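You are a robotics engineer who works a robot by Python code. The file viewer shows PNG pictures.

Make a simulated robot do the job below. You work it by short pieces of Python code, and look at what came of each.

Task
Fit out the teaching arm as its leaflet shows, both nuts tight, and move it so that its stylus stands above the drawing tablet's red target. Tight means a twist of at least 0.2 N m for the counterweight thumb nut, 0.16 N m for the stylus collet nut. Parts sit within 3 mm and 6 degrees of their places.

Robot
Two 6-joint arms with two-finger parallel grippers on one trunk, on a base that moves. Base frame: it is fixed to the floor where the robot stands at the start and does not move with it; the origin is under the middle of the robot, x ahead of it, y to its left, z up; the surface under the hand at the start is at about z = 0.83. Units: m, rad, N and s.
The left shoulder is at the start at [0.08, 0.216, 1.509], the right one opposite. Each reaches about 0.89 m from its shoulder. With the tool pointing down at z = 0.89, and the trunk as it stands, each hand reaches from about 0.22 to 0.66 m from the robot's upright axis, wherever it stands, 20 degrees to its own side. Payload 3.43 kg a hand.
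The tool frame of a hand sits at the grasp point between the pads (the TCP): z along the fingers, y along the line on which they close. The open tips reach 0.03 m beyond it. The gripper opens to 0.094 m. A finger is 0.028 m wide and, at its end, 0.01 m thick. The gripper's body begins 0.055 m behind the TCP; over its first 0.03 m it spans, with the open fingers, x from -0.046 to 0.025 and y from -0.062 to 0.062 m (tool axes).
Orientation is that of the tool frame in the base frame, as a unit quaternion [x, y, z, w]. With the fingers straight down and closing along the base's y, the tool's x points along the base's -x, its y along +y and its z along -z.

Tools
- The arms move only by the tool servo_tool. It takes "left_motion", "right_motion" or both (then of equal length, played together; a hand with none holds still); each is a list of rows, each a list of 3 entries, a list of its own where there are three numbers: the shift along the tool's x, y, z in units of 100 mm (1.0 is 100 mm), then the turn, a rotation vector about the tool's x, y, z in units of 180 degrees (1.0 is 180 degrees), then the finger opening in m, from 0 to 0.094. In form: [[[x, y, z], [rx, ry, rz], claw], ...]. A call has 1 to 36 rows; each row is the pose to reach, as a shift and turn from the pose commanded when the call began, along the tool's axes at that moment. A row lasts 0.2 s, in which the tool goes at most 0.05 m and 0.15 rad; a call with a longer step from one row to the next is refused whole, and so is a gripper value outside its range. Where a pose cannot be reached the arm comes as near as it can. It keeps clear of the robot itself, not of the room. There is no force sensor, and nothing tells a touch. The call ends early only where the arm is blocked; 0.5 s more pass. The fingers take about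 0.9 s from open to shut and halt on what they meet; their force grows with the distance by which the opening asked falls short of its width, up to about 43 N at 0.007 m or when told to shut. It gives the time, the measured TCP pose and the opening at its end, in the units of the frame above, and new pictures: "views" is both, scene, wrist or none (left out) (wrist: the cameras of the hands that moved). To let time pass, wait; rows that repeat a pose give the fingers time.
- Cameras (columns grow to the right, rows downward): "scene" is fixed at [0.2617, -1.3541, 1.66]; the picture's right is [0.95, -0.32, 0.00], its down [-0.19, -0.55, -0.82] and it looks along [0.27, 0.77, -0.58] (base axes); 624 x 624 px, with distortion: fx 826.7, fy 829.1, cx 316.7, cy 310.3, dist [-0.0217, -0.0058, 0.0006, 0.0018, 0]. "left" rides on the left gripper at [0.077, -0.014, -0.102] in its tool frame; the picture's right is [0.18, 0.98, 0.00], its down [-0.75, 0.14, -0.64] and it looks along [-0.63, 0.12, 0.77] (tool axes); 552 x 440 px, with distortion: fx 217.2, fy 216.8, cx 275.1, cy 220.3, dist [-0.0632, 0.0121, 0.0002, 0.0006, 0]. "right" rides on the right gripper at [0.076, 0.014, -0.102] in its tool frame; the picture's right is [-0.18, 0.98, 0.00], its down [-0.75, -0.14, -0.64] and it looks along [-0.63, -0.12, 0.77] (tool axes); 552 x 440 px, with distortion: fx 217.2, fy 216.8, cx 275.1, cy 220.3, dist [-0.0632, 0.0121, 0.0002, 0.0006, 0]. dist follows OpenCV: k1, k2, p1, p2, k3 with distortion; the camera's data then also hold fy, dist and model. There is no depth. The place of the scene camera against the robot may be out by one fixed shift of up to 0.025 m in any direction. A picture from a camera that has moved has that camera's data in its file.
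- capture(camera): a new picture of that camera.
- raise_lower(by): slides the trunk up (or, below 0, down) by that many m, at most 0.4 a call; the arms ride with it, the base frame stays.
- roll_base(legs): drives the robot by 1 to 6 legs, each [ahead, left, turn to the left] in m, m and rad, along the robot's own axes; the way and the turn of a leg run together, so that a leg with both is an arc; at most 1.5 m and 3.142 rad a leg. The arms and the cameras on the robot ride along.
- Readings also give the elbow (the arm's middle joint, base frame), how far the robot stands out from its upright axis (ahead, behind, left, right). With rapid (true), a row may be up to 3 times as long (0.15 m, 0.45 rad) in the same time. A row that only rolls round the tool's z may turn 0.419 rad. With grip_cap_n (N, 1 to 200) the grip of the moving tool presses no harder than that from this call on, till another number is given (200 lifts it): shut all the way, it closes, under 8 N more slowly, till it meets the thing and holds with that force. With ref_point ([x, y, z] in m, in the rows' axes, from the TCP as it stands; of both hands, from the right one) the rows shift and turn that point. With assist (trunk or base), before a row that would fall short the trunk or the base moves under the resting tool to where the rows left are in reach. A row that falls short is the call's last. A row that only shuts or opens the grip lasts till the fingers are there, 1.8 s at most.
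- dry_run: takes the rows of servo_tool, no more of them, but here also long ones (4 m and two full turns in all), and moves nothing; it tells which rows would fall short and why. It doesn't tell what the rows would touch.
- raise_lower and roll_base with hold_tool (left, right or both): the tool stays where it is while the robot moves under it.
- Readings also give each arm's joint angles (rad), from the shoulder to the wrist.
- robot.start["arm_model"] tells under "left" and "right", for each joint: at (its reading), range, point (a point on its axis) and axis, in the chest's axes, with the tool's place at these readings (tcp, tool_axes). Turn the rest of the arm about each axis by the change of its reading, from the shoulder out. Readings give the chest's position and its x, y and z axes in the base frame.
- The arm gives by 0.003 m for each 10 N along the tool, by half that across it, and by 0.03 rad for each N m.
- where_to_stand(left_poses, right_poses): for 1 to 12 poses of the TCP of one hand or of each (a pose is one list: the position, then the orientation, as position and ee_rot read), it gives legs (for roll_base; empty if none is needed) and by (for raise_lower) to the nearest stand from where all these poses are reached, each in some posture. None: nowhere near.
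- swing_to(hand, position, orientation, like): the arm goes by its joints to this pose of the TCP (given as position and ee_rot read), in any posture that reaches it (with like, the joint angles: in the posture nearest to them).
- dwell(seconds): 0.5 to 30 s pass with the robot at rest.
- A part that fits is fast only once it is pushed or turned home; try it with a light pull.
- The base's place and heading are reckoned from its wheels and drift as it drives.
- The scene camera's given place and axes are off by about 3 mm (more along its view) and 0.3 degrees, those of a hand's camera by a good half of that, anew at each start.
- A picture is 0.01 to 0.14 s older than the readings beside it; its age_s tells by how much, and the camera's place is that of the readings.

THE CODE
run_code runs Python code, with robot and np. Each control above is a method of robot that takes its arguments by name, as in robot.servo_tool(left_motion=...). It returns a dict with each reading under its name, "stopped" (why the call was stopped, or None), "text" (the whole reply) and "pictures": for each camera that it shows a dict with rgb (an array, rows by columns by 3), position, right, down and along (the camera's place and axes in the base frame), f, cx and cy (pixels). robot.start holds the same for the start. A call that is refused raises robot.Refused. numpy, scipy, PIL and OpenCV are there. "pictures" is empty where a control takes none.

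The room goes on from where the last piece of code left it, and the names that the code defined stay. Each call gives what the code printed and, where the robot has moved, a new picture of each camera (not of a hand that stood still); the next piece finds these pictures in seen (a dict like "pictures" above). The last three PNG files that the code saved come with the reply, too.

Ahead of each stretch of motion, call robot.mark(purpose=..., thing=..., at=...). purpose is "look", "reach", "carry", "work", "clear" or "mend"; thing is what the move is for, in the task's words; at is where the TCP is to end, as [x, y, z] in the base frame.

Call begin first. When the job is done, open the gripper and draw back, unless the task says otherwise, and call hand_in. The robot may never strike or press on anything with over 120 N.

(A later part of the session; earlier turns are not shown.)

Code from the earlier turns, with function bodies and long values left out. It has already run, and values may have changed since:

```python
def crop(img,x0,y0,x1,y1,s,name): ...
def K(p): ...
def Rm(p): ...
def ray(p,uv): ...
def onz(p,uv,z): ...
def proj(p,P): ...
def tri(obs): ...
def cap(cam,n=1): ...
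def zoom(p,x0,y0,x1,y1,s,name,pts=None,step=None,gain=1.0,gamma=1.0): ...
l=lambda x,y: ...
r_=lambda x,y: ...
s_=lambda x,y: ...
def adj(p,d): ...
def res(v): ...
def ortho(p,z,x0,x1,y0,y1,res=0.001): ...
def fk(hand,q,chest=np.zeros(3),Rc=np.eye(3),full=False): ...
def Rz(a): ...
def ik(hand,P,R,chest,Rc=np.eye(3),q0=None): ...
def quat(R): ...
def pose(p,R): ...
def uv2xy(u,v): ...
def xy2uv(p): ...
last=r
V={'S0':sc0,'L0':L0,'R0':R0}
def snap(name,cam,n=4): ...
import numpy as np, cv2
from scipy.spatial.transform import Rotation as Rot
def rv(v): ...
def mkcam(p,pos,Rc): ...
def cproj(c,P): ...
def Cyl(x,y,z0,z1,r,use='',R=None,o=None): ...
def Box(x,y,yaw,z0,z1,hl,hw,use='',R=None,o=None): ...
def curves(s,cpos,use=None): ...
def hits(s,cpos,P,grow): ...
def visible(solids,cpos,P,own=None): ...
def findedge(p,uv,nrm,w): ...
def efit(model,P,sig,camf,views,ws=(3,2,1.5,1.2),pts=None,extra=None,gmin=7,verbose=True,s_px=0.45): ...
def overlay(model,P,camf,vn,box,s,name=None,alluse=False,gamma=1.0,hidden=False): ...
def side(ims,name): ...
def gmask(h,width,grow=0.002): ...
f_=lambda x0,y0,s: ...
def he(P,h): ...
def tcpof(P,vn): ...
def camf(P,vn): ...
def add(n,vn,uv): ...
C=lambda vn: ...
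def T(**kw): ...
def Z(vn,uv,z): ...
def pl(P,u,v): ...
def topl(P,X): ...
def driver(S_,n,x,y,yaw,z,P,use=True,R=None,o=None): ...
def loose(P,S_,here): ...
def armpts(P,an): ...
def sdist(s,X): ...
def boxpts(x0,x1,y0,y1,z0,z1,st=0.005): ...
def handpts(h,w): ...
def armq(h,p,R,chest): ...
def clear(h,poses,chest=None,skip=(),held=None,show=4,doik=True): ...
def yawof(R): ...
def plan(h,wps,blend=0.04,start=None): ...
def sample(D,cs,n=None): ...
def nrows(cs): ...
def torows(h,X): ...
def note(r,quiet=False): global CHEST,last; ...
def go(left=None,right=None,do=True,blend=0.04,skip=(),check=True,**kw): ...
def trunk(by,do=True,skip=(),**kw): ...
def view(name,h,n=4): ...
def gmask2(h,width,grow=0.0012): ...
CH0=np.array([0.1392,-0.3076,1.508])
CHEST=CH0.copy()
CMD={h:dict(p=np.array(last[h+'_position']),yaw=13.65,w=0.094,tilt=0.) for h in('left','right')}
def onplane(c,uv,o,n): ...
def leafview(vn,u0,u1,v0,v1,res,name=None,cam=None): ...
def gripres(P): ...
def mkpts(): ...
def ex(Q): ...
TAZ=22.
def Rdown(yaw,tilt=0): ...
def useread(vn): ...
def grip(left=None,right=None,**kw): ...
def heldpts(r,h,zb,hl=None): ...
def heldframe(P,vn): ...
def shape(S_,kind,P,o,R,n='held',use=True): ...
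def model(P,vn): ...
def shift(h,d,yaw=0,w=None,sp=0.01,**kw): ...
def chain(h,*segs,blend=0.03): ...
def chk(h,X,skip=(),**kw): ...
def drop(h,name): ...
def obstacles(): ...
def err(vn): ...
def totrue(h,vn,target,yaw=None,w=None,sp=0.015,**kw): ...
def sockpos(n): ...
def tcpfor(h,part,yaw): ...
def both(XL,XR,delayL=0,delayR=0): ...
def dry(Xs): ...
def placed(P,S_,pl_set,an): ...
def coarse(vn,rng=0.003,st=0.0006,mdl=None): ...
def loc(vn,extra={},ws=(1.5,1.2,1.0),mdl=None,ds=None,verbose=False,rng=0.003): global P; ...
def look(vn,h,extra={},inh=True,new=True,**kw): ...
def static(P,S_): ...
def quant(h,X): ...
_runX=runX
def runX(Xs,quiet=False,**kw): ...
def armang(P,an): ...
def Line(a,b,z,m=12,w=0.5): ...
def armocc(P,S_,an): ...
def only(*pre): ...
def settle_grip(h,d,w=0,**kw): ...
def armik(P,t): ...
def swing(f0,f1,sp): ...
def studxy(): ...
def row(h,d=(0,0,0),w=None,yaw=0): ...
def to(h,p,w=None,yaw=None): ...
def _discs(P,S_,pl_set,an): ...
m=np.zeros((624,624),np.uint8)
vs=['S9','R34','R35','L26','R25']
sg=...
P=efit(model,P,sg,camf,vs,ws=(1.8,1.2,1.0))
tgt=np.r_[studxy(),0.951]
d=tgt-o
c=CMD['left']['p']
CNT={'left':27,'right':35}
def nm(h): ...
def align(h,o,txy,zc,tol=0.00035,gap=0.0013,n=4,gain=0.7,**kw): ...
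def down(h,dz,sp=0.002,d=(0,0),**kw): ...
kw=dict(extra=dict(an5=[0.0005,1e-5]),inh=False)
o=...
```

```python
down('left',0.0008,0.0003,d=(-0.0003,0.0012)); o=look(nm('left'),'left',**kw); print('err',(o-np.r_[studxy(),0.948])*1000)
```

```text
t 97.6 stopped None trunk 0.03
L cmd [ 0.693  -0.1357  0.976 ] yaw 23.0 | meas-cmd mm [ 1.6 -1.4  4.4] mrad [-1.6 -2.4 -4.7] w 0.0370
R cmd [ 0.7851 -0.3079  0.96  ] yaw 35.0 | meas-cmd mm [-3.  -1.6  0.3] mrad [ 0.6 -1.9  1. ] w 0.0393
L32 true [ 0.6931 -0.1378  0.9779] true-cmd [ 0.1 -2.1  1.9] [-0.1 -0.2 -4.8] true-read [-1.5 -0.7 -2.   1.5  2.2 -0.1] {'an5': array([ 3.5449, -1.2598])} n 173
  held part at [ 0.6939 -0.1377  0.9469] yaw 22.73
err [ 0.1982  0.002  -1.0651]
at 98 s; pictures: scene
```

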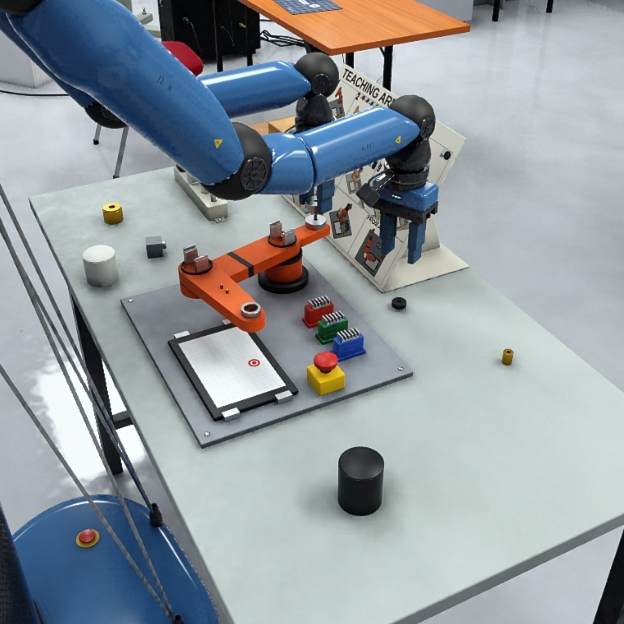

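```python
down('left',0.002,0.001); o=look(nm('left'),'left',**kw); print('err',(o-np.r_[studxy(),0.948])*1000)
view('S10','scene',8); V['S10']['mask']=None
side([zoom(V['S10'],295,185,340,240,15,None,gamma=0.7),overlay(model,P,camf,'L%d'%CNT['left'],(240,130,315,220),9,gamma=0.7)],'a.png')
```

```text
t 98.5 stopped None trunk 0.03
L cmd [ 0.693  -0.1357  0.974 ] yaw 23.0 | meas-cmd mm [ 1.  -1.5  1. ] mrad [-2.4  1.6 -4.7] w 0.0370
R cmd [ 0.7851 -0.3079  0.96  ] yaw 35.0 | meas-cmd mm [-2.6 -1.6 -0.1] mrad [0. 0. 1.] w 0.0393
L33 true [ 0.6928 -0.1376  0.9739] true-cmd [-0.2 -1.9 -0.1] [-2.   2.6 -4.3] true-read [-1.2 -0.4 -0.6  0.4  1.   0.4] {'an5': array([ 3.5447, -1.2598])} n 172
  held part at [ 0.6935 -0.1376  0.943 ] yaw 22.76
err [-0.1883  0.1455 -5.0464]
at 98 s; pictures: scene, left, a.png
```

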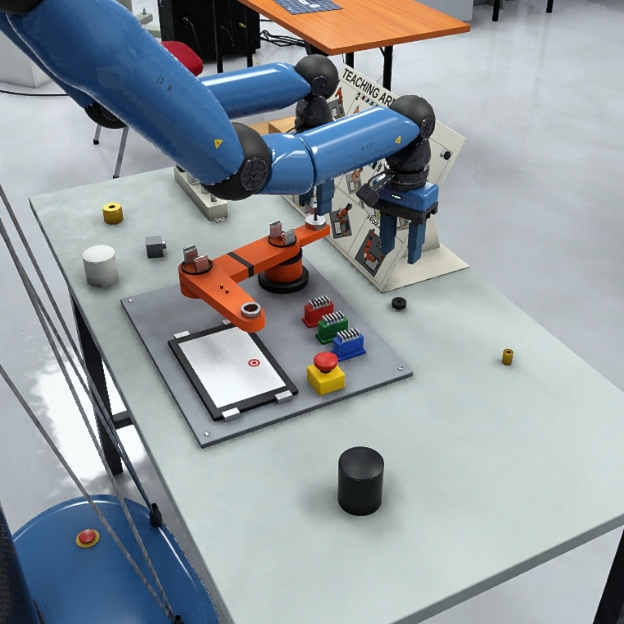

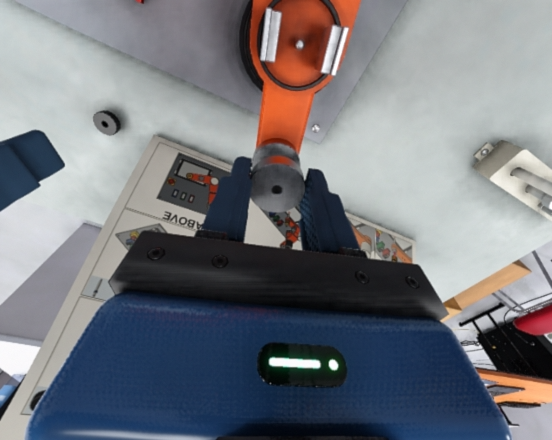

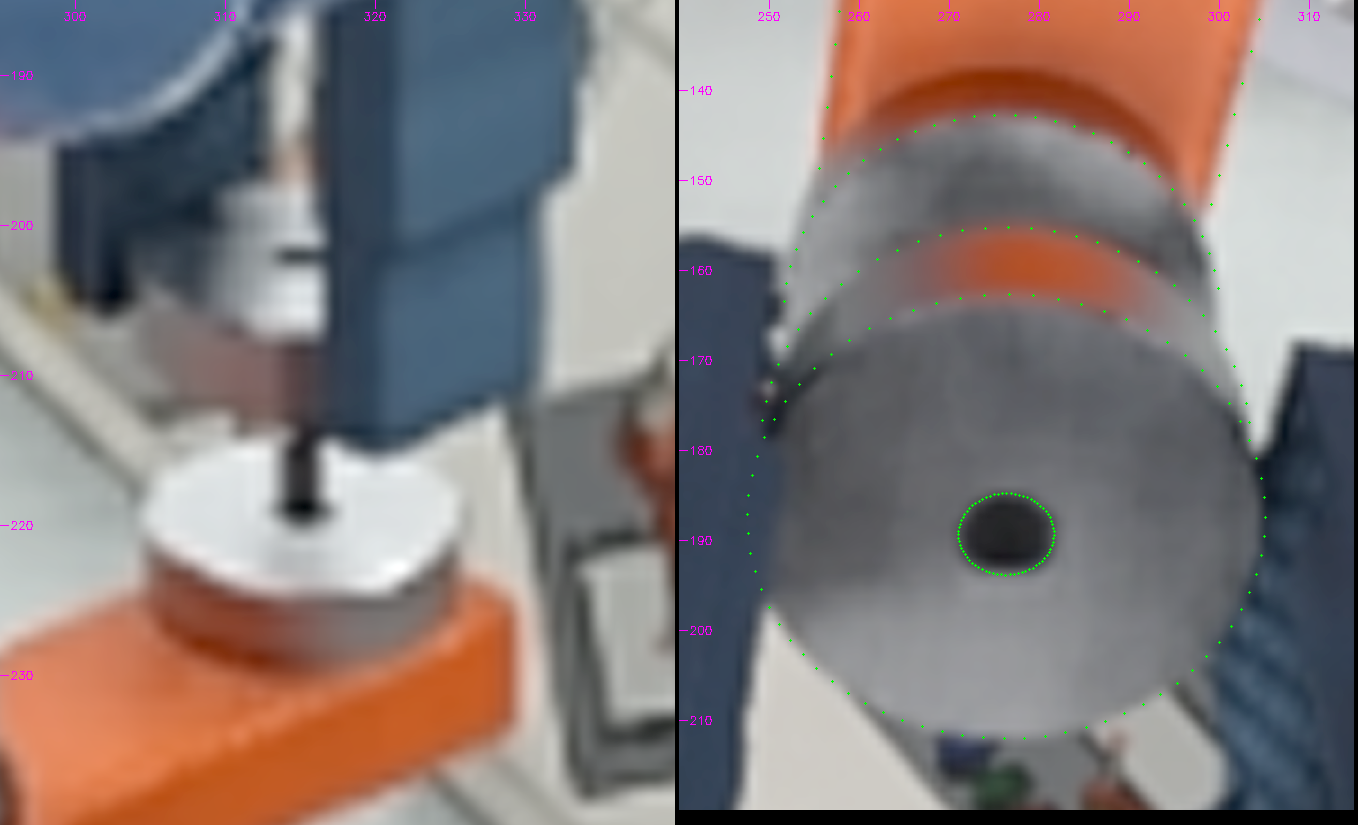

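```python
c=CMD['left']['p']
go(left=[([c[0]+0.0002,c[1]-0.0008,0.968],23,0,0.004),([c[0]+0.0002,c[1]-0.0008,0.9482],23,0,0.006)],check=False,blend=0.001)
o=look(nm('left'),'left',**kw); print('err',(o-np.r_[studxy(),P['zd']+P['disc'][1]])*1000)
overlay(model,P,camf,'L%d'%CNT['left'],(230,120,330,230),9,'a.png',gamma=0.7);
```

```text
t 100.3 stopped None trunk 0.03
L cmd [ 0.6932 -0.1365  0.9482] yaw 23.0 | meas-cmd mm [ 1.2 -1.2  5.5] mrad [-1.2 -4.3 -4.7] w 0.0370
R cmd [ 0.7851 -0.3079  0.96  ] yaw 35.0 | meas-cmd mm [-2.7 -1.8  0.6] mrad [ 0.6 -1.9  1. ] w 0.0393
L34 true [ 0.693  -0.138   0.9521] true-cmd [-0.3 -1.5  3.9] [ 1.3 -2.  -3.8] true-read [-1.4 -0.3 -1.1  2.5  2.3  0.9] {'an5': array([ 3.5446, -1.2598])} n 155
  held part at [ 0.6938 -0.1379  0.9212] yaw 22.78
err [ 0.0874 -0.1486  0.7387]
at 100 s; pictures: scene, left, a.png
```

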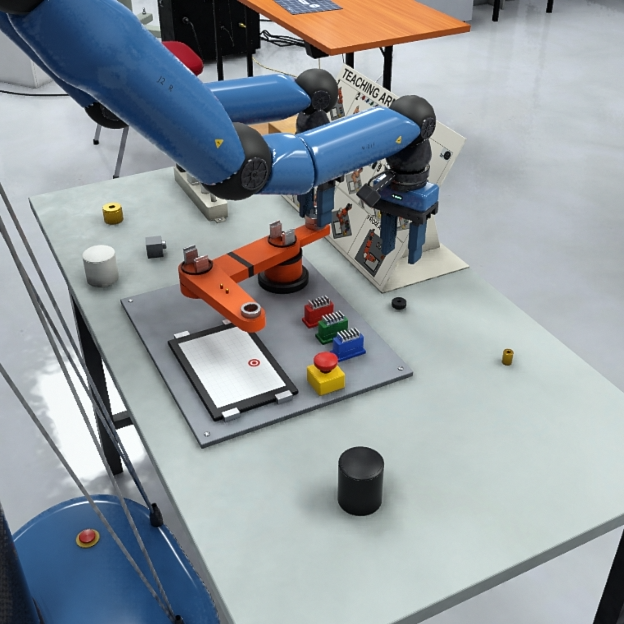

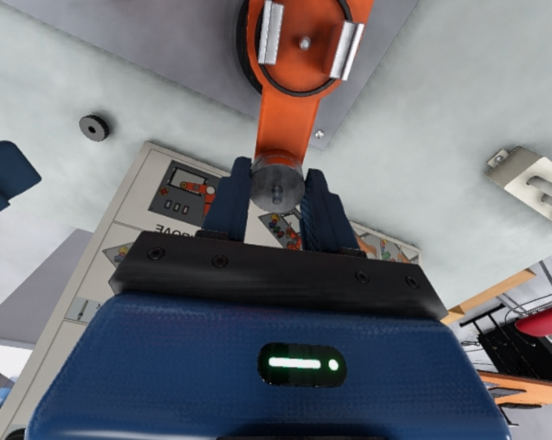

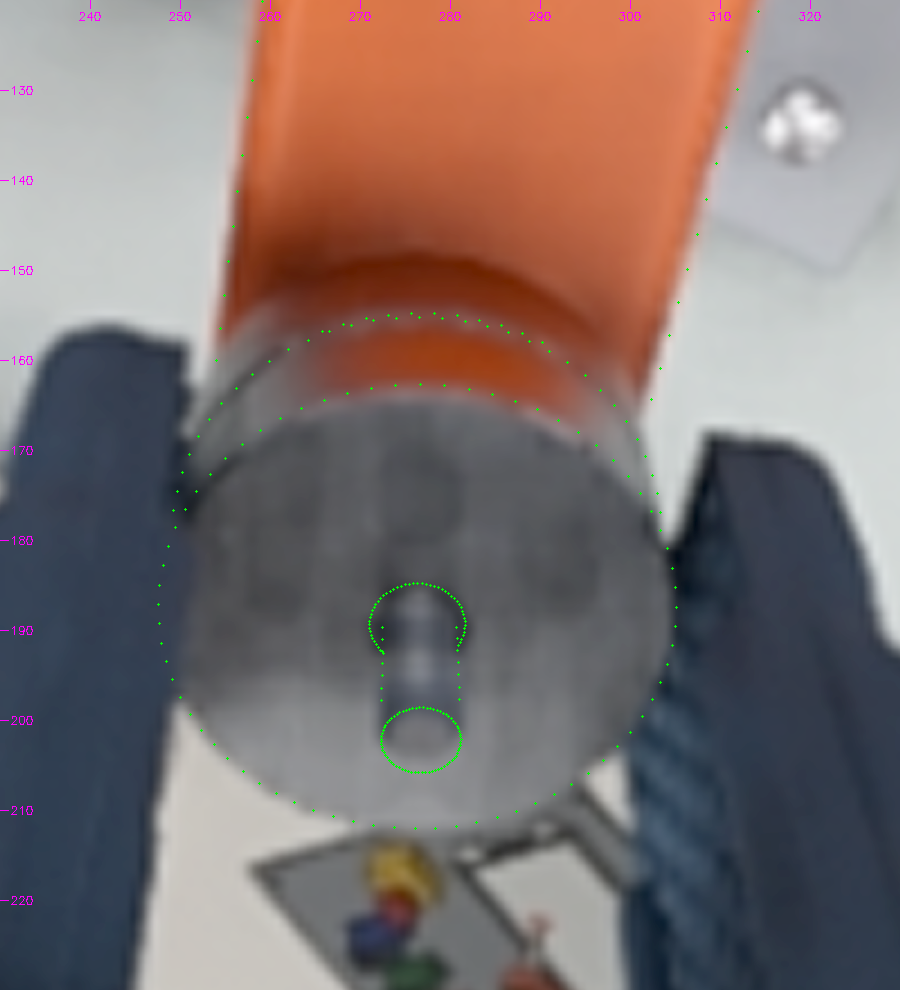

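```python
import inspect
s,e,t,d1,d2=armpts(P,P['an5'])
print(s,e,t)
for vn in V:
    if V[vn]['cam']=='scene': continue
    c=camf(P,vn)
    try:
        uv=cproj(c,np.array([np.r_[s,0.925]]))
        pos=c['position'] if isinstance(c,dict) and 'position' in c else None
        print(vn,np.round(uv,0).tolist(), np.round(tcpof(P,vn)[0],3), V[vn]['cmd']['yaw'], V[vn]['arm'])
    except Exception as ex_: print(vn,ex_); break
print(type(c), c.keys() if isinstance(c,dict) else '')
print(V['L34'].keys())
```

```text
[ 0.6219 -0.1683] [ 0.4562 -0.239 ] [ 0.5052 -0.3912]
L0 'cmd'
<class 'dict'> dict_keys(['position', 'right', 'down', 'along', 'f', 'cx', 'cy', 'fy', 'dist', 'model', 'age_s', 'rgb', 'cam', 'mask', 'tcp', 'here', 'arm', 'sp', 'R'])
dict_keys(['position', 'right', 'down', 'along', 'f', 'cx', 'cy', 'fy', 'dist', 'model', 'age_s', 'rgb', 'cam', 'here', 'arm', 'placed', 'cmd', 'tcp', 'width', 'mask', 'read', 'readq', 'held', 'sp'])
at 100 s; pictures: none, as the robot has not moved
```

```python
def bestviews(pt,k=8,arm=None):
    out=[]
    for vn in V:
        c=camf(P,vn); uv=np.array(cproj(c,np.array([pt]))).reshape(-1)[:2]; d=np.linalg.norm(c['position']-pt)
        H,W=V[vn]['rgb'].shape[:2]
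        if 10<uv[0]<W-10 and 10<uv[1]<H-10 and (np.array(pt)-c['position'])@c['along']>0 and (arm is None or V[vn]['arm'] in arm): out.append((round(d/c['f']*1000,2),vn,uv.round(0).tolist(),(c['position']-pt).round(3).tolist()))
    out.sort()
    for o in out[:k]: print(o)
bestviews(np.r_[s,0.925],14); print()
bestviews(np.r_[e,0.95],8,arm=('an3','an4','an5')); print()
bestviews(np.r_[0.553,0.22,0.87],10)
from PIL import Image
Image.fromarray(V['L34']['rgb']).resize((1104,880),Image.LANCZOS).save('a.png')
```

```text
(np.float64(0.55), 'R33', [235.0, 48.0], [-0.005, 0.017, 0.118])
(np.float64(0.55), 'R34', [236.0, 47.0], [-0.004, 0.016, 0.117])
(np.float64(0.6), 'L34', [306.0, 43.0], [0.008, -0.012, 0.129])
(np.float64(0.7), 'L33', [301.0, 44.0], [0.009, -0.011, 0.151])
(np.float64(0.72), 'L31', [302.0, 44.0], [0.009, -0.013, 0.155])
(np.float64(0.72), 'L32', [301.0, 43.0], [0.009, -0.012, 0.155])
(np.float64(0.72), 'R28', [245.0, 46.0], [-0.004, 0.017, 0.156])
(np.float64(0.72), 'R29', [245.0, 46.0], [-0.004, 0.017, 0.156])
(np.float64(0.72), 'R31', [246.0, 46.0], [-0.004, 0.016, 0.156])
(np.float64(0.72), 'R32', [244.0, 50.0], [-0.006, 0.018, 0.155])
(np.float64(0.73), 'L28', [298.0, 44.0], [0.008, -0.011, 0.159])
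(np.float64(0.73), 'L29', [300.0, 46.0], [0.008, -0.013, 0.158])
(np.float64(0.73), 'L30', [300.0, 44.0], [0.008, -0.012, 0.157])
(np.float64(0.73), 'R27', [245.0, 50.0], [-0.006, 0.017, 0.158])

(np.float64(1.01), 'L20', [482.0, 225.0], [-0.015, -0.186, 0.116])
(np.float64(1.02), 'L21', [483.0, 225.0], [-0.016, -0.188, 0.116])
(np.float64(1.04), 'L22', [483.0, 230.0], [-0.019, -0.193, 0.116])
(np.float64(1.61), 'S10', [195.0, 256.0], [-0.187, -1.126, 0.692])
(np.float64(1.61), 'S6', [195.0, 256.0], [-0.187, -1.126, 0.692])
(np.float64(1.61), 'S7', [195.0, 256.0], [-0.187, -1.126, 0.692])
(np.float64(1.61), 'S8', [195.0, 256.0], [-0.187, -1.126, 0.692])
(np.float64(1.61), 'S9', [195.0, 256.0], [-0.187, -1.126, 0.692])

(np.float64(0.93), 'L24', [212.0, 320.0], [-0.185, -0.008, 0.083])
(np.float64(0.93), 'L25', [213.0, 323.0], [-0.186, -0.008, 0.08])
(np.float64(1.02), 'L23', [220.0, 279.0], [-0.184, -0.006, 0.123])
(np.float64(1.02), 'L4', [458.0, 121.0], [-0.147, -0.105, 0.129])
(np.float64(1.53), 'L2', [428.0, 111.0], [-0.127, -0.143, 0.273])
(np.float64(1.71), 'L0', [395.0, 162.0], [-0.101, -0.2, 0.296])
(np.float64(1.87), 'L11', [161.0, 372.0], [-0.156, -0.364, 0.089])
(np.float64(1.87), 'L12', [161.0, 372.0], [-0.156, -0.364, 0.089])
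(np.float64(1.92), 'L10', [170.0, 341.0], [-0.154, -0.365, 0.131])
(np.float64(2.16), 'S0', [197.0, 173.0], [-0.283, -1.585, 0.772])
at 100 s; pictures: a.png
```

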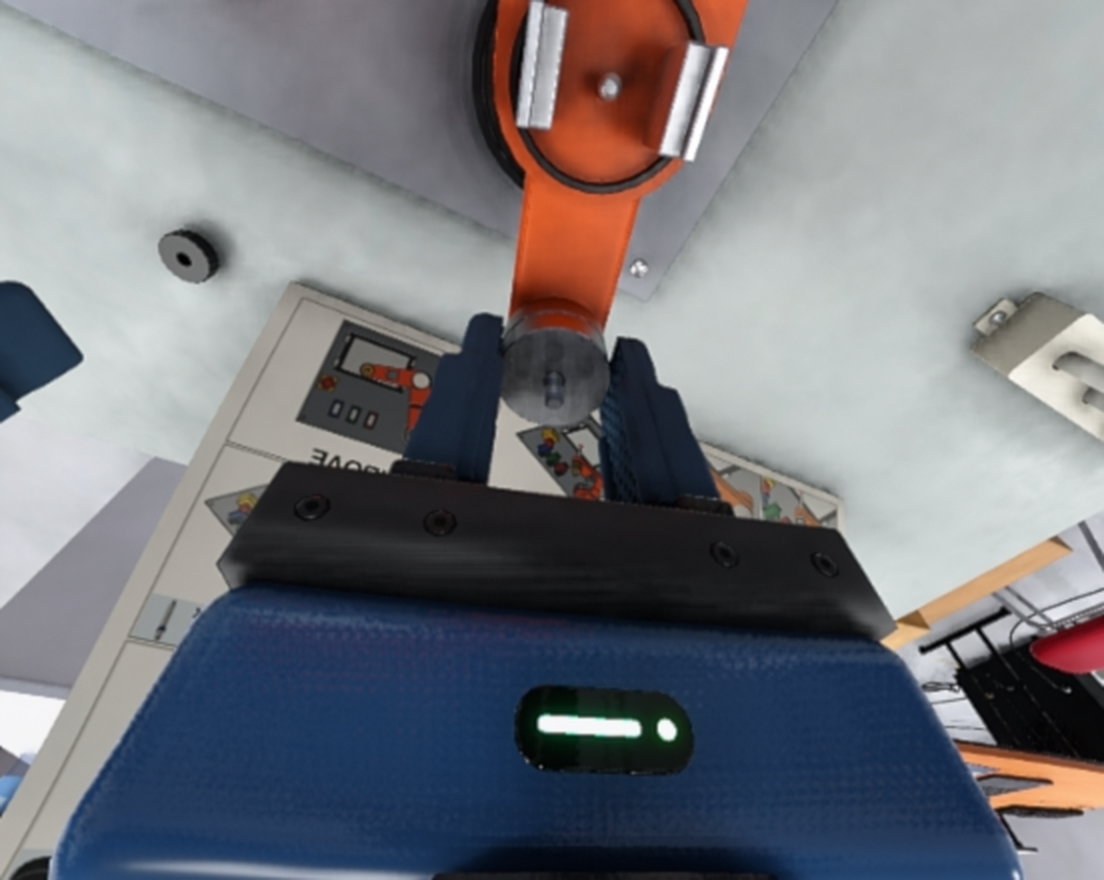

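```python
zoom(V['R34'],185,0,295,100,9,'a.png',step=10)
zoom(V['L34'],245,0,375,100,8,'b.png',step=10)
zoom(V['L24'],130,230,330,400,5,'c.png',step=10)
```

```text
at 100 s; pictures: a.png, b.png, c.png
```

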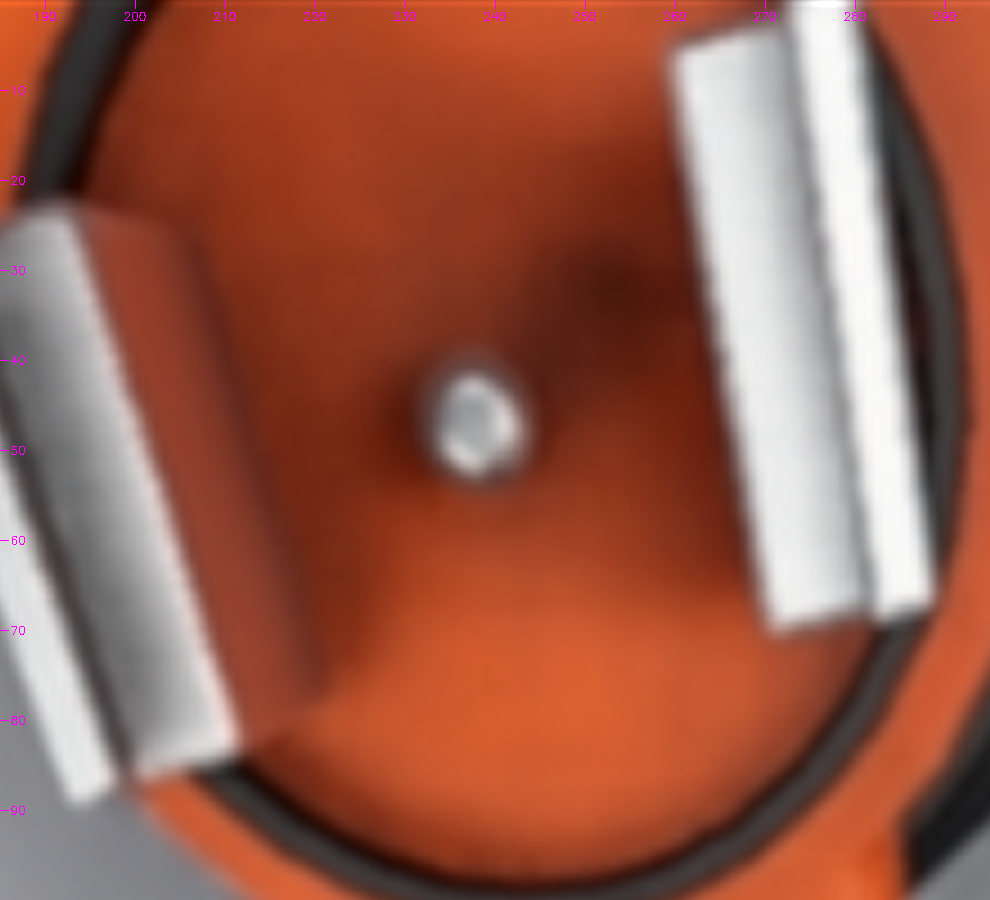

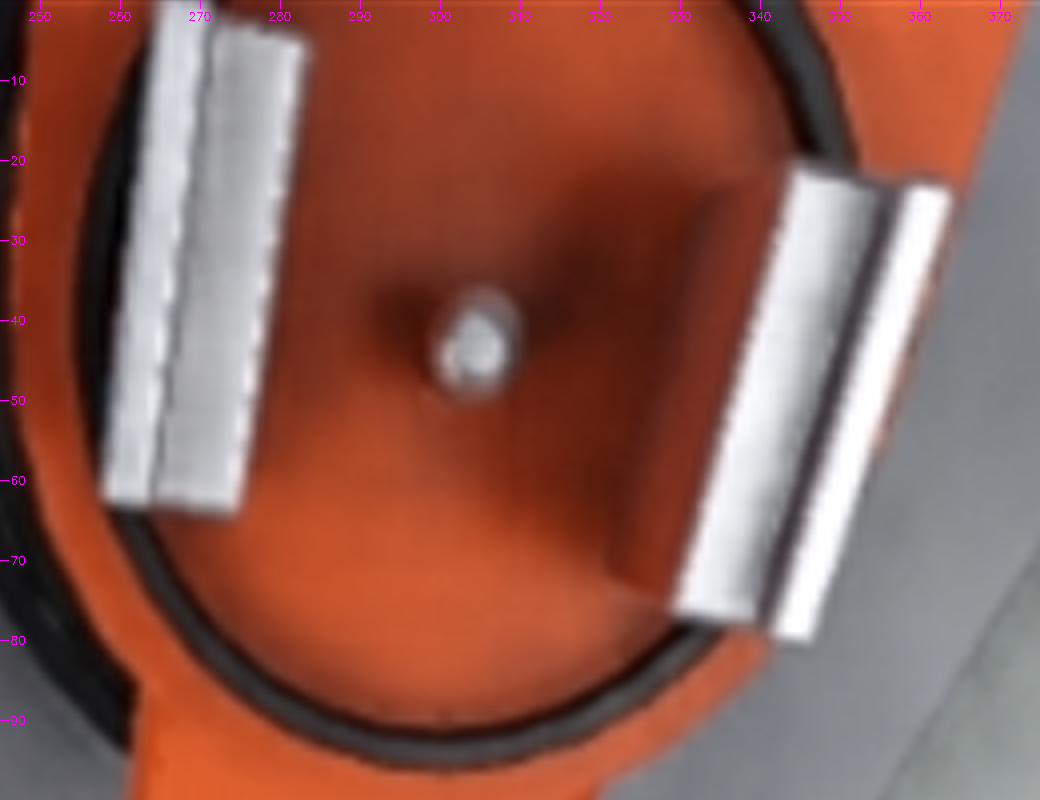

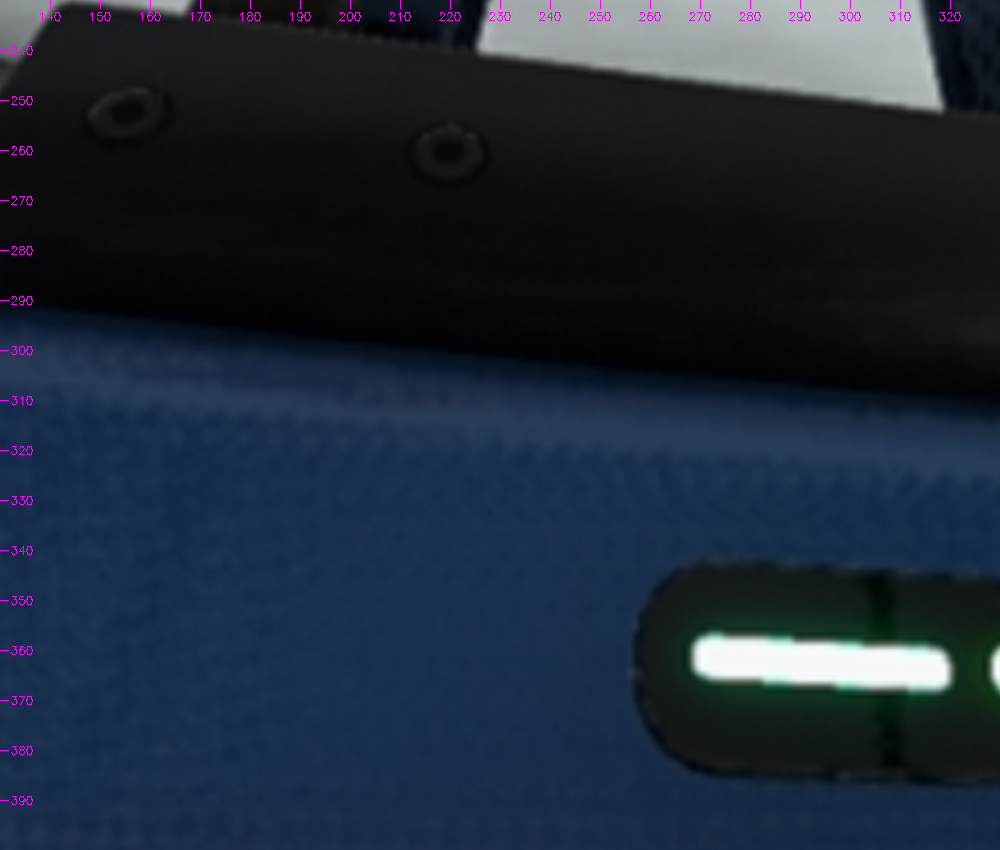

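```python
n1=np.array([-d1[1],d1[0]])
def rel(p): p=np.array(p); return np.round([(p[:2]-s)@d1*1000,(p[:2]-s)@n1*1000,(p[2]-0.9087)*1000],1)
def tt(**k):
    r=T(**k); return r
for nme,a,b in [('Lroll in bot',(275,64.5),(212,83)),('Lplate out bot',(257.7,62.5),(193,89.5)),('Lroll in top',(283.5,4.5),(193,22)),('Rroll in bot',(329,76),(270.5,70.5)),('Rplate out bot',(346.5,80.5),(289,67)),('Rroll in top',(344,20),(259.5,5)),('Rplate in bot',(341.5,79.5),(282.3,69)),('Lplate in bot',(264,63.5),(198,87)),('shaft',(304.3,43.5),(238,47))]:
    r=T(L34=a,R34=b); print(nme,r, rel(r[0] if isinstance(r,tuple) else r))
for vn,uv in [('L34',(321,72)),('L34',(334,23)),('R34',(221,78)),('R34',(207,25))]: print(rel(Z(vn,uv,0.9087)))
zoom(V['L22'],430,170,540,280,9,'a.png',step=10)
zoom(V['L4'],400,60,530,190,8,'b.png',step=10)
```

```text
Lroll in bot (array([ 0.6368, -0.1761,  0.9317]), np.float64(0.1)) [-10.6  13.   23. ]
Lplate out bot (array([ 0.6402, -0.1832,  0.9359]), np.float64(0.0)) [-11.   20.9  27.2]
Lroll in top (array([ 0.617 , -0.1849,  0.9308]), np.float64(0.1)) [11.1 13.3 22.1]
Rroll in bot (array([ 0.6266, -0.1519,  0.9321]), np.float64(0.5)) [-10.7 -13.3  23.4]
Rplate out bot (array([ 0.6234, -0.1447,  0.936 ]), np.float64(0.4)) [-10.6 -21.1  27.3]
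Rroll in top (array([ 0.6067, -0.1603,  0.9306]), np.float64(0.1)) [ 10.9 -13.3  21.9]
Rplate in bot (array([ 0.6246, -0.1473,  0.9374]), np.float64(0.5)) [-10.7 -18.3  28.7]
Lplate in bot (array([ 0.6388, -0.1807,  0.937 ]), np.float64(0.5)) [-10.6  18.   28.3]
shaft (array([ 0.622 , -0.1683,  0.9173]), np.float64(0.1)) [-0.   0.   8.6]
[-10.9 -13.5   0. ]
[ 11.3 -13.6   0. ]
[-11.   13.7   0. ]
[11.3 13.2  0. ]
at 100 s; pictures: a.png, b.png
```

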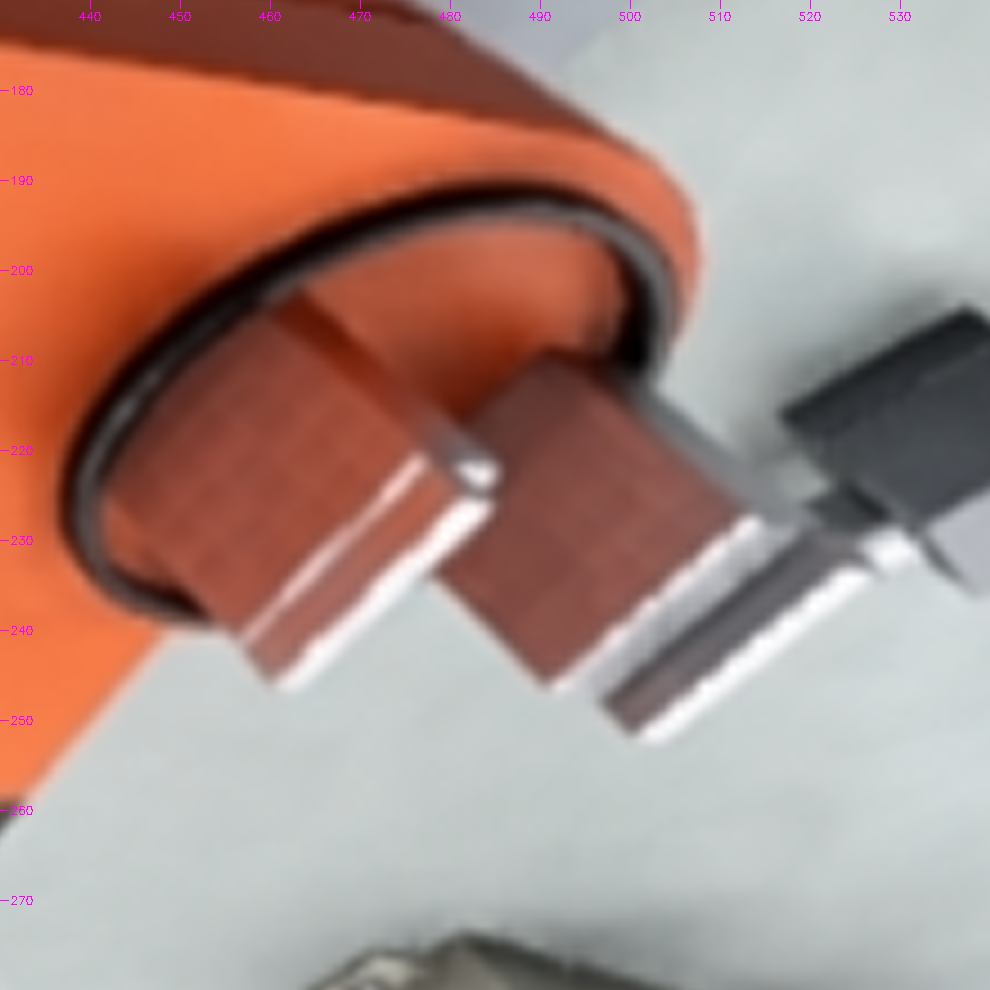

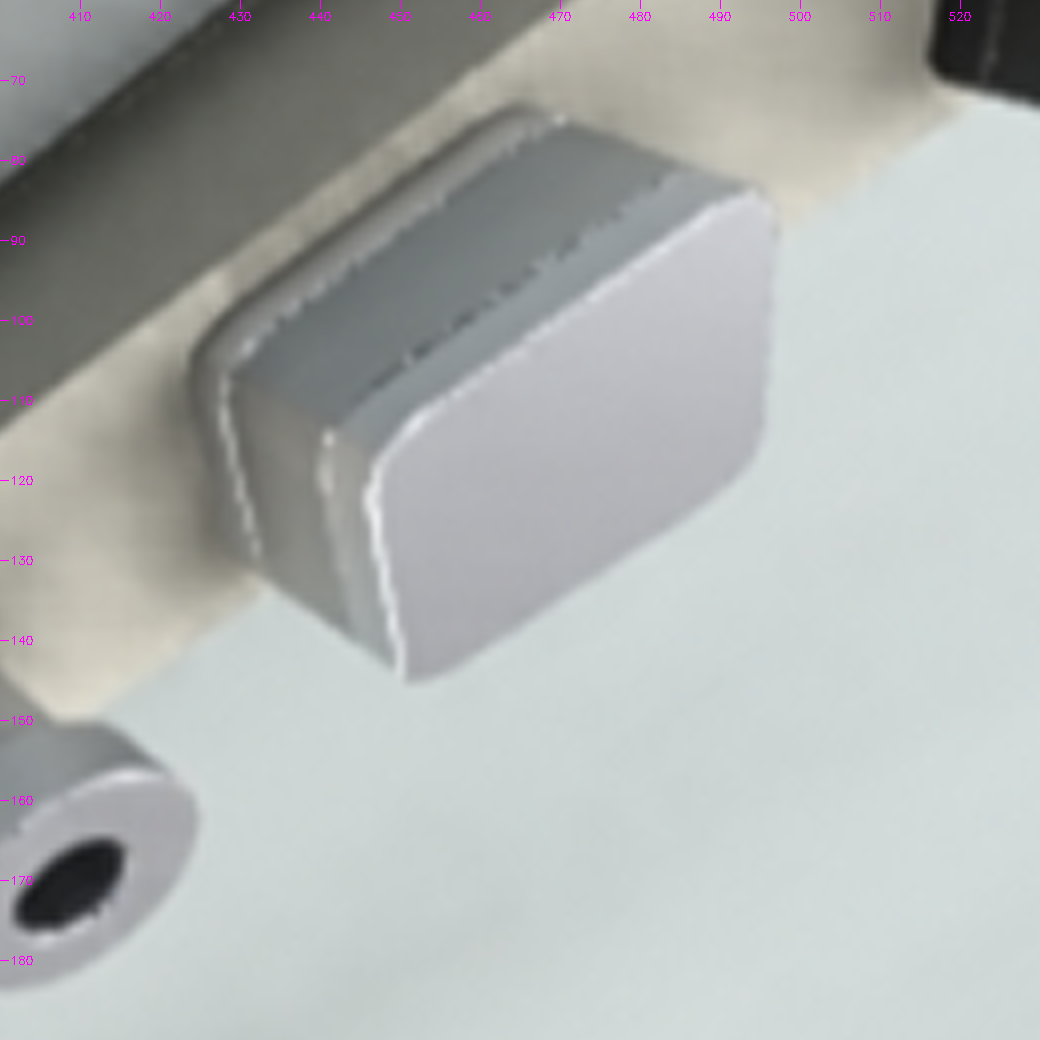

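```python
view('S11','scene',6)
c=camf(P,'S11')
for h in('left','right'):
    print(cproj(c,np.array([CMD[h]['p']+[0,0,-0.03]])))
uv=np.array(cproj(c,np.array([CMD['right']['p']+[0,0,-0.01]]))).reshape(-1).astype(int)
zoom(V['S11'],uv[0]-45,uv[1]-45,uv[0]+45,uv[1]+35,11,'a.png',step=10,gamma=0.7)
zoom(V['L34'],0,120,100,230,9,'b.png',step=10,gamma=0.7)
zoom(V['L34'],200,140,380,260,6,'c.png',step=10,gamma=0.6)
```

```text
[[314.5459 220.0757]]
[[401.0233 252.9285]]
at 100 s; pictures: a.png, b.png, c.png
```

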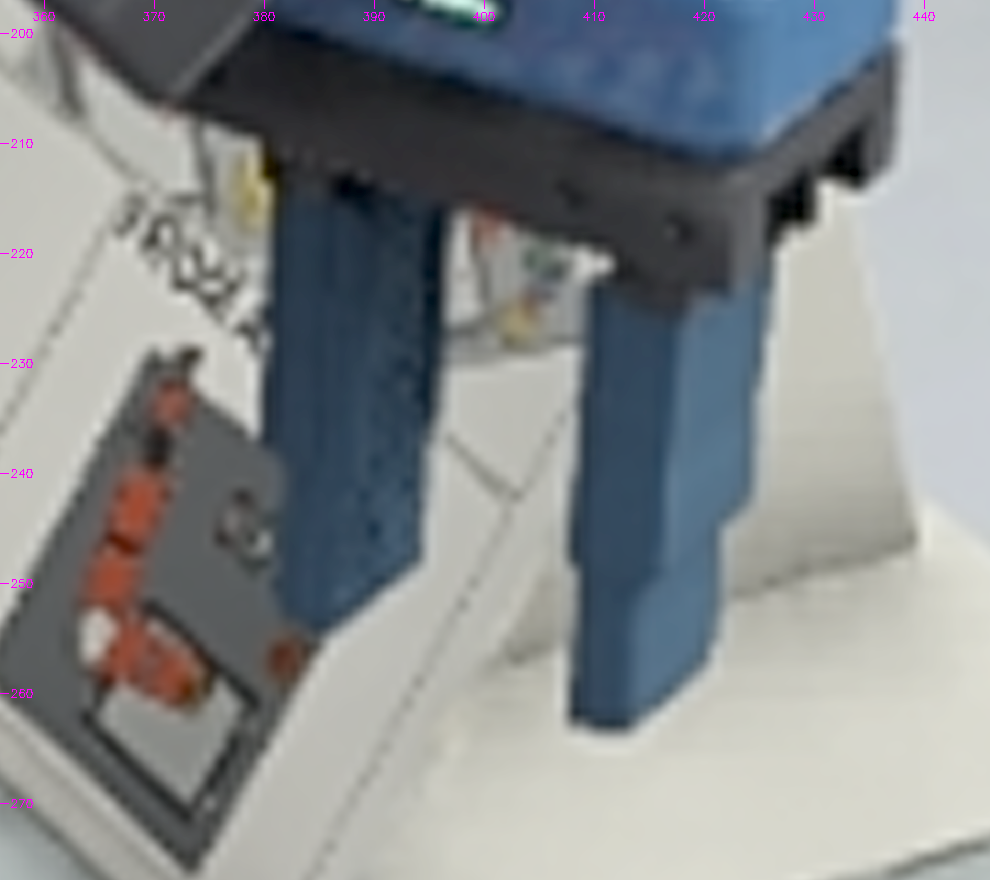

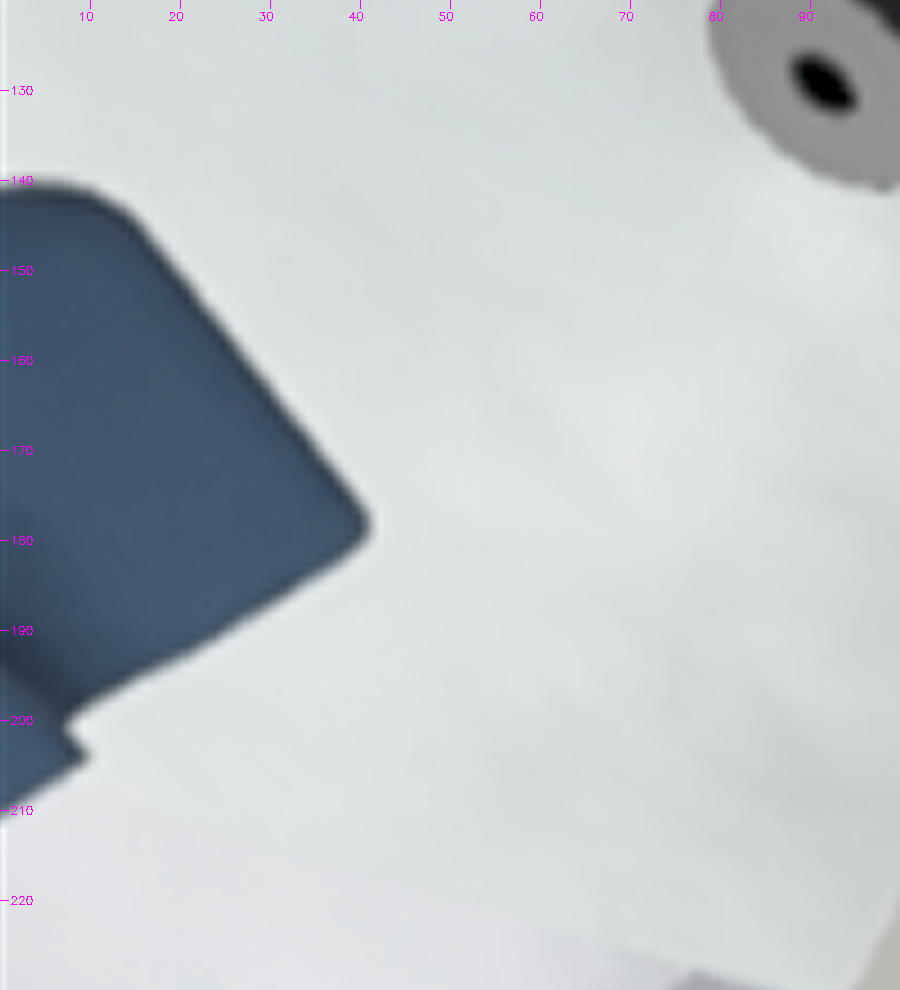

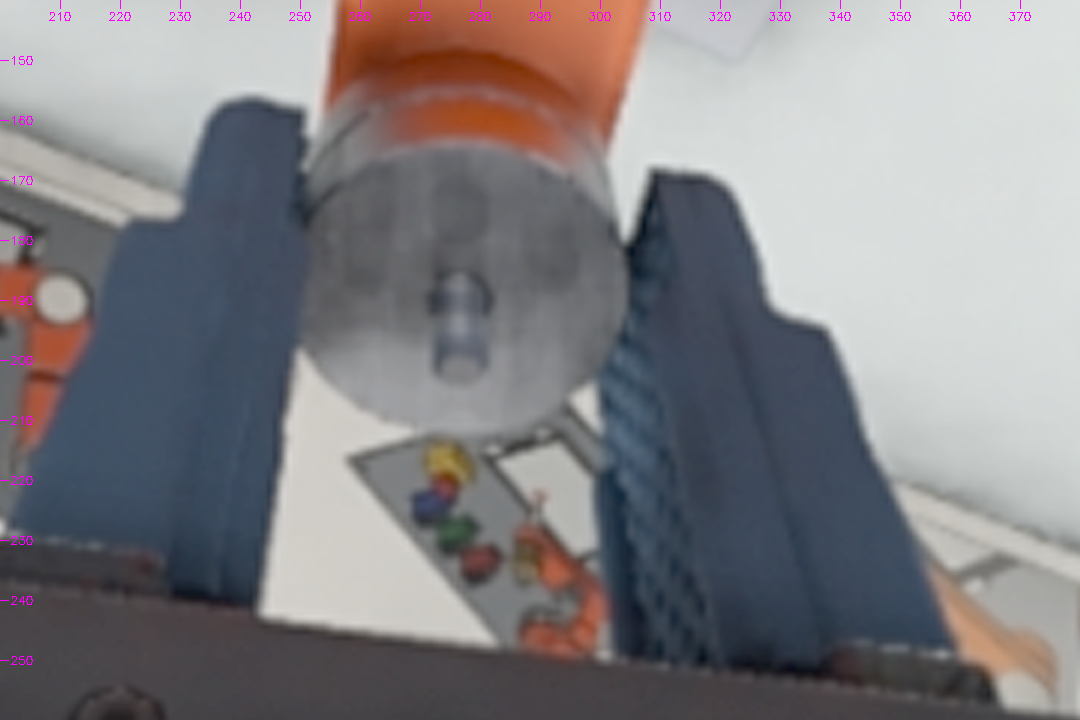

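```python
print(Rdown(30,0).round(3), TAZ)
print(Rdown(30,20).round(3))
print(last.keys())
print({k:last[k] for k in last if 'chest' in k})
import dis
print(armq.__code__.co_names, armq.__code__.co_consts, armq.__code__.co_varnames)
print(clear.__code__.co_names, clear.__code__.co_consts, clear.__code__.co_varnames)
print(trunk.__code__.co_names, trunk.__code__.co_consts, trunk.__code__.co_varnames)
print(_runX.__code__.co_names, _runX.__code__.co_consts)
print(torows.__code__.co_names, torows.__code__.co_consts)
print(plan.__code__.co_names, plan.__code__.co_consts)
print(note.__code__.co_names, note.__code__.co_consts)
```

```text
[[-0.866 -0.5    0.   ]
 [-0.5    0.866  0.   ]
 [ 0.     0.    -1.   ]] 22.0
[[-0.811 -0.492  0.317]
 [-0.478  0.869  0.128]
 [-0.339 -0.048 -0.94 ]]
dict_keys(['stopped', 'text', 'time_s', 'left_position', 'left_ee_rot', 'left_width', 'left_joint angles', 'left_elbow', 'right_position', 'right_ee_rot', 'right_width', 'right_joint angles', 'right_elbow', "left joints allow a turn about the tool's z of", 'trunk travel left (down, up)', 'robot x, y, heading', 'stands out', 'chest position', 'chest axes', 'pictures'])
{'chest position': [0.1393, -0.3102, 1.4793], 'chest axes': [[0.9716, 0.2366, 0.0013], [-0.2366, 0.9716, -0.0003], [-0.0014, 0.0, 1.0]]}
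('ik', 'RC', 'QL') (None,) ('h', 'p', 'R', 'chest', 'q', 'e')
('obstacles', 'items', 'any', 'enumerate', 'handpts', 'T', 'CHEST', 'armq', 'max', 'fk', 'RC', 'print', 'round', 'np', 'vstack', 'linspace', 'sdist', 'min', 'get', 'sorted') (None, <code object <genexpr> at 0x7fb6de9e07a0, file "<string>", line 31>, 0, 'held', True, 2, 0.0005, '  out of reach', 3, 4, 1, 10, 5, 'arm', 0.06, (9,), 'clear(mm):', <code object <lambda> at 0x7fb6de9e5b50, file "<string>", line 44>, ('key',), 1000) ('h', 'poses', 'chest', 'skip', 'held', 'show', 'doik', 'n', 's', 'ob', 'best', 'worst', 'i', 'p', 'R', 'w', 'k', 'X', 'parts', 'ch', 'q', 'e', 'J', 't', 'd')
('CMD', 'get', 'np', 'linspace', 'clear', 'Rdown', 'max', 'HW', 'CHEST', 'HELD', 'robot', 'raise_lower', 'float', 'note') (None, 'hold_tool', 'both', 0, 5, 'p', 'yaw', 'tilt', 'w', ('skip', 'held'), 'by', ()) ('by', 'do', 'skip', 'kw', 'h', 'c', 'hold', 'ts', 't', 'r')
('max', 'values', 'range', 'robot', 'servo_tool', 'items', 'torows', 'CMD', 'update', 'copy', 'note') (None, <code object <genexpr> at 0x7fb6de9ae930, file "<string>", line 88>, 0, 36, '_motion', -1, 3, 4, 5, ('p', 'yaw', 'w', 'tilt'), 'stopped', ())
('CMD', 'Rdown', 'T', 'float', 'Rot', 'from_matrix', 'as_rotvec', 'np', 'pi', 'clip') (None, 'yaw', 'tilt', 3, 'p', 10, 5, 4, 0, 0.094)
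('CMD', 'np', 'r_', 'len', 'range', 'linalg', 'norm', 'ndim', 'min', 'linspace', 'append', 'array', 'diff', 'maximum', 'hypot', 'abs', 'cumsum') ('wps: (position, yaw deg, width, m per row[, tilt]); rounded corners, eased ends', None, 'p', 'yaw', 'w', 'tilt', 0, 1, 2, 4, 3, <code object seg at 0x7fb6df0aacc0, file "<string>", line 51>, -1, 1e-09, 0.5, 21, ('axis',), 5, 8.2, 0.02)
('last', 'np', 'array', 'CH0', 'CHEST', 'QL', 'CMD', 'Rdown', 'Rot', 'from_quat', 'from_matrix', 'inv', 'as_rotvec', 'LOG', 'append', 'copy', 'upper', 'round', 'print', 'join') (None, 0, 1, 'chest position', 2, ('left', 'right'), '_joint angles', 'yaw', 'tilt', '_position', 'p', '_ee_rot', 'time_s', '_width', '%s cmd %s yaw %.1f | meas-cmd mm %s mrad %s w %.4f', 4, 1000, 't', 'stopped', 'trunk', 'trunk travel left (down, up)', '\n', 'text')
at 100 s; pictures: none, as the robot has not moved
```

```python
_Rd0=Rdown
def Rdown(yaw,tilt=0): return _Rd0(yaw,0)@Rot.from_euler('y',-tilt,degrees=True).as_matrix()
print(Rdown(22,20).round(3)); print(_Rd0(22,20).round(3))
print(CHEST,CH0, last['trunk travel left (down, up)'])
CT=np.array(CHEST)+[0,0,last['trunk travel left (down, up)'][1]]
def reach(h,p,yaw,tilt=0,hh=None):
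    ch=np.array(CHEST) if hh is None else CT-[0,0,hh]
    q,e=armq(h,np.array(p),Rdown(yaw,tilt),ch); return np.round(q,2),np.round(e,4)
for hh in(0.06,0.075,0.09): print('nut',hh,reach('right',[0.7887,-0.3034,0.851],33,0,hh), reach('right',[0.6937,-0.1377,0.995],33,0,hh))
for tl in(0,15,20,25):
  for hh in(0.06,0.09,0.12,0.17):
    R=Rdown(0,tl); tip=np.array([0.89,-0.4984,0.833]); print('B',tl,hh,reach('right',tip-R[:,2]*0.03,0,tl,hh))
```

```text
[[-0.871 -0.375  0.317]
 [-0.352  0.927  0.128]
 [-0.342  0.    -0.94 ]]
[[-0.871 -0.375  0.317]
 [-0.352  0.927  0.128]
 [-0.342  0.    -0.94 ]]
[ 0.1392 -0.3076  1.4793] [ 0.1392 -0.3076  1.508 ] [-0.81, 0.03]
nut 0.06 (array([-0.12,  0.77,  0.  ,  0.39,  0.  , -1.16, -0.22]), np.float64(0.0)) (array([-0.46,  0.61,  0.  ,  1.15,  0.  , -1.77,  0.13]), np.float64(0.0))
nut 0.075 (array([-0.12,  0.7 ,  0.  ,  0.58,  0.  , -1.28, -0.22]), np.float64(0.0)) (array([-0.46,  0.62,  0.  ,  1.19,  0.  , -1.81,  0.13]), np.float64(0.0))
nut 0.09 (array([-0.12,  0.67,  0.  ,  0.7 ,  0.  , -1.36, -0.22]), np.float64(0.0)) (array([-0.46,  0.63,  0.  ,  1.22,  0.  , -1.85,  0.13]), np.float64(0.0))
B 0 0.06 (array([ 0.24,  0.9 ,  0.  ,  0.22,  0.  , -1.01, -0.  ]), np.float64(0.0353))
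B 0 0.09 (array([ 0.24,  0.94,  0.  ,  0.22,  0.  , -1.09, -0.  ]), np.float64(0.0233))
B 0 0.12 (array([ 0.24,  0.99,  0.  ,  0.22,  0.  , -1.16, -0.  ]), np.float64(0.0123))
B 0 0.17 (array([ 0.24,  0.94,  0.  ,  0.46,  0.  , -1.4 , -0.  ]), np.float64(0.0))
B 15 0.06 (array([ 0.24,  0.83,  0.  ,  0.3 ,  0.  , -0.86, -0.  ]), np.float64(0.0))
B 15 0.09 (array([ 0.24,  0.69,  0.  ,  0.67,  0.  , -1.1 , -0.  ]), np.float64(0.0))
B 15 0.12 (array([ 0.24,  0.65,  0.  ,  0.84,  0.  , -1.23, -0.  ]), np.float64(0.0))
B 15 0.17 (array([ 0.24,  0.62,  0.  ,  1.04,  0.  , -1.4 , -0.  ]), np.float64(0.0))
B 20 0.06 (array([ 0.24,  0.66,  0.  ,  0.61,  0.  , -0.91, -0.  ]), np.float64(0.0))
B 20 0.09 (array([ 0.24,  0.6 ,  0.  ,  0.81,  0.  , -1.06, -0.  ]), np.float64(0.0))
B 20 0.12 (array([ 0.24,  0.57,  0.  ,  0.96,  0.  , -1.18, -0.  ]), np.float64(0.0))
B 20 0.17 (array([ 0.24,  0.55,  0.  ,  1.14,  0.  , -1.35, -0.  ]), np.float64(0.0))
B 25 0.06 (array([ 0.24,  0.57,  0.  ,  0.74,  0.  , -0.87, -0.  ]), np.float64(0.0))
B 25 0.09 (array([ 0.24,  0.52,  0.  ,  0.92,  0.  , -1.  , -0.  ]), np.float64(0.0))
B 25 0.12 (array([ 0.24,  0.5 ,  0.  ,  1.05,  0.  , -1.11, -0.  ]), np.float64(0.0))
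B 25 0.17 (array([ 0.24,  0.49,  0.  ,  1.22,  0.  , -1.28, -0.  ]), np.float64(0.0))
at 100 s; pictures: none, as the robot has not moved
```

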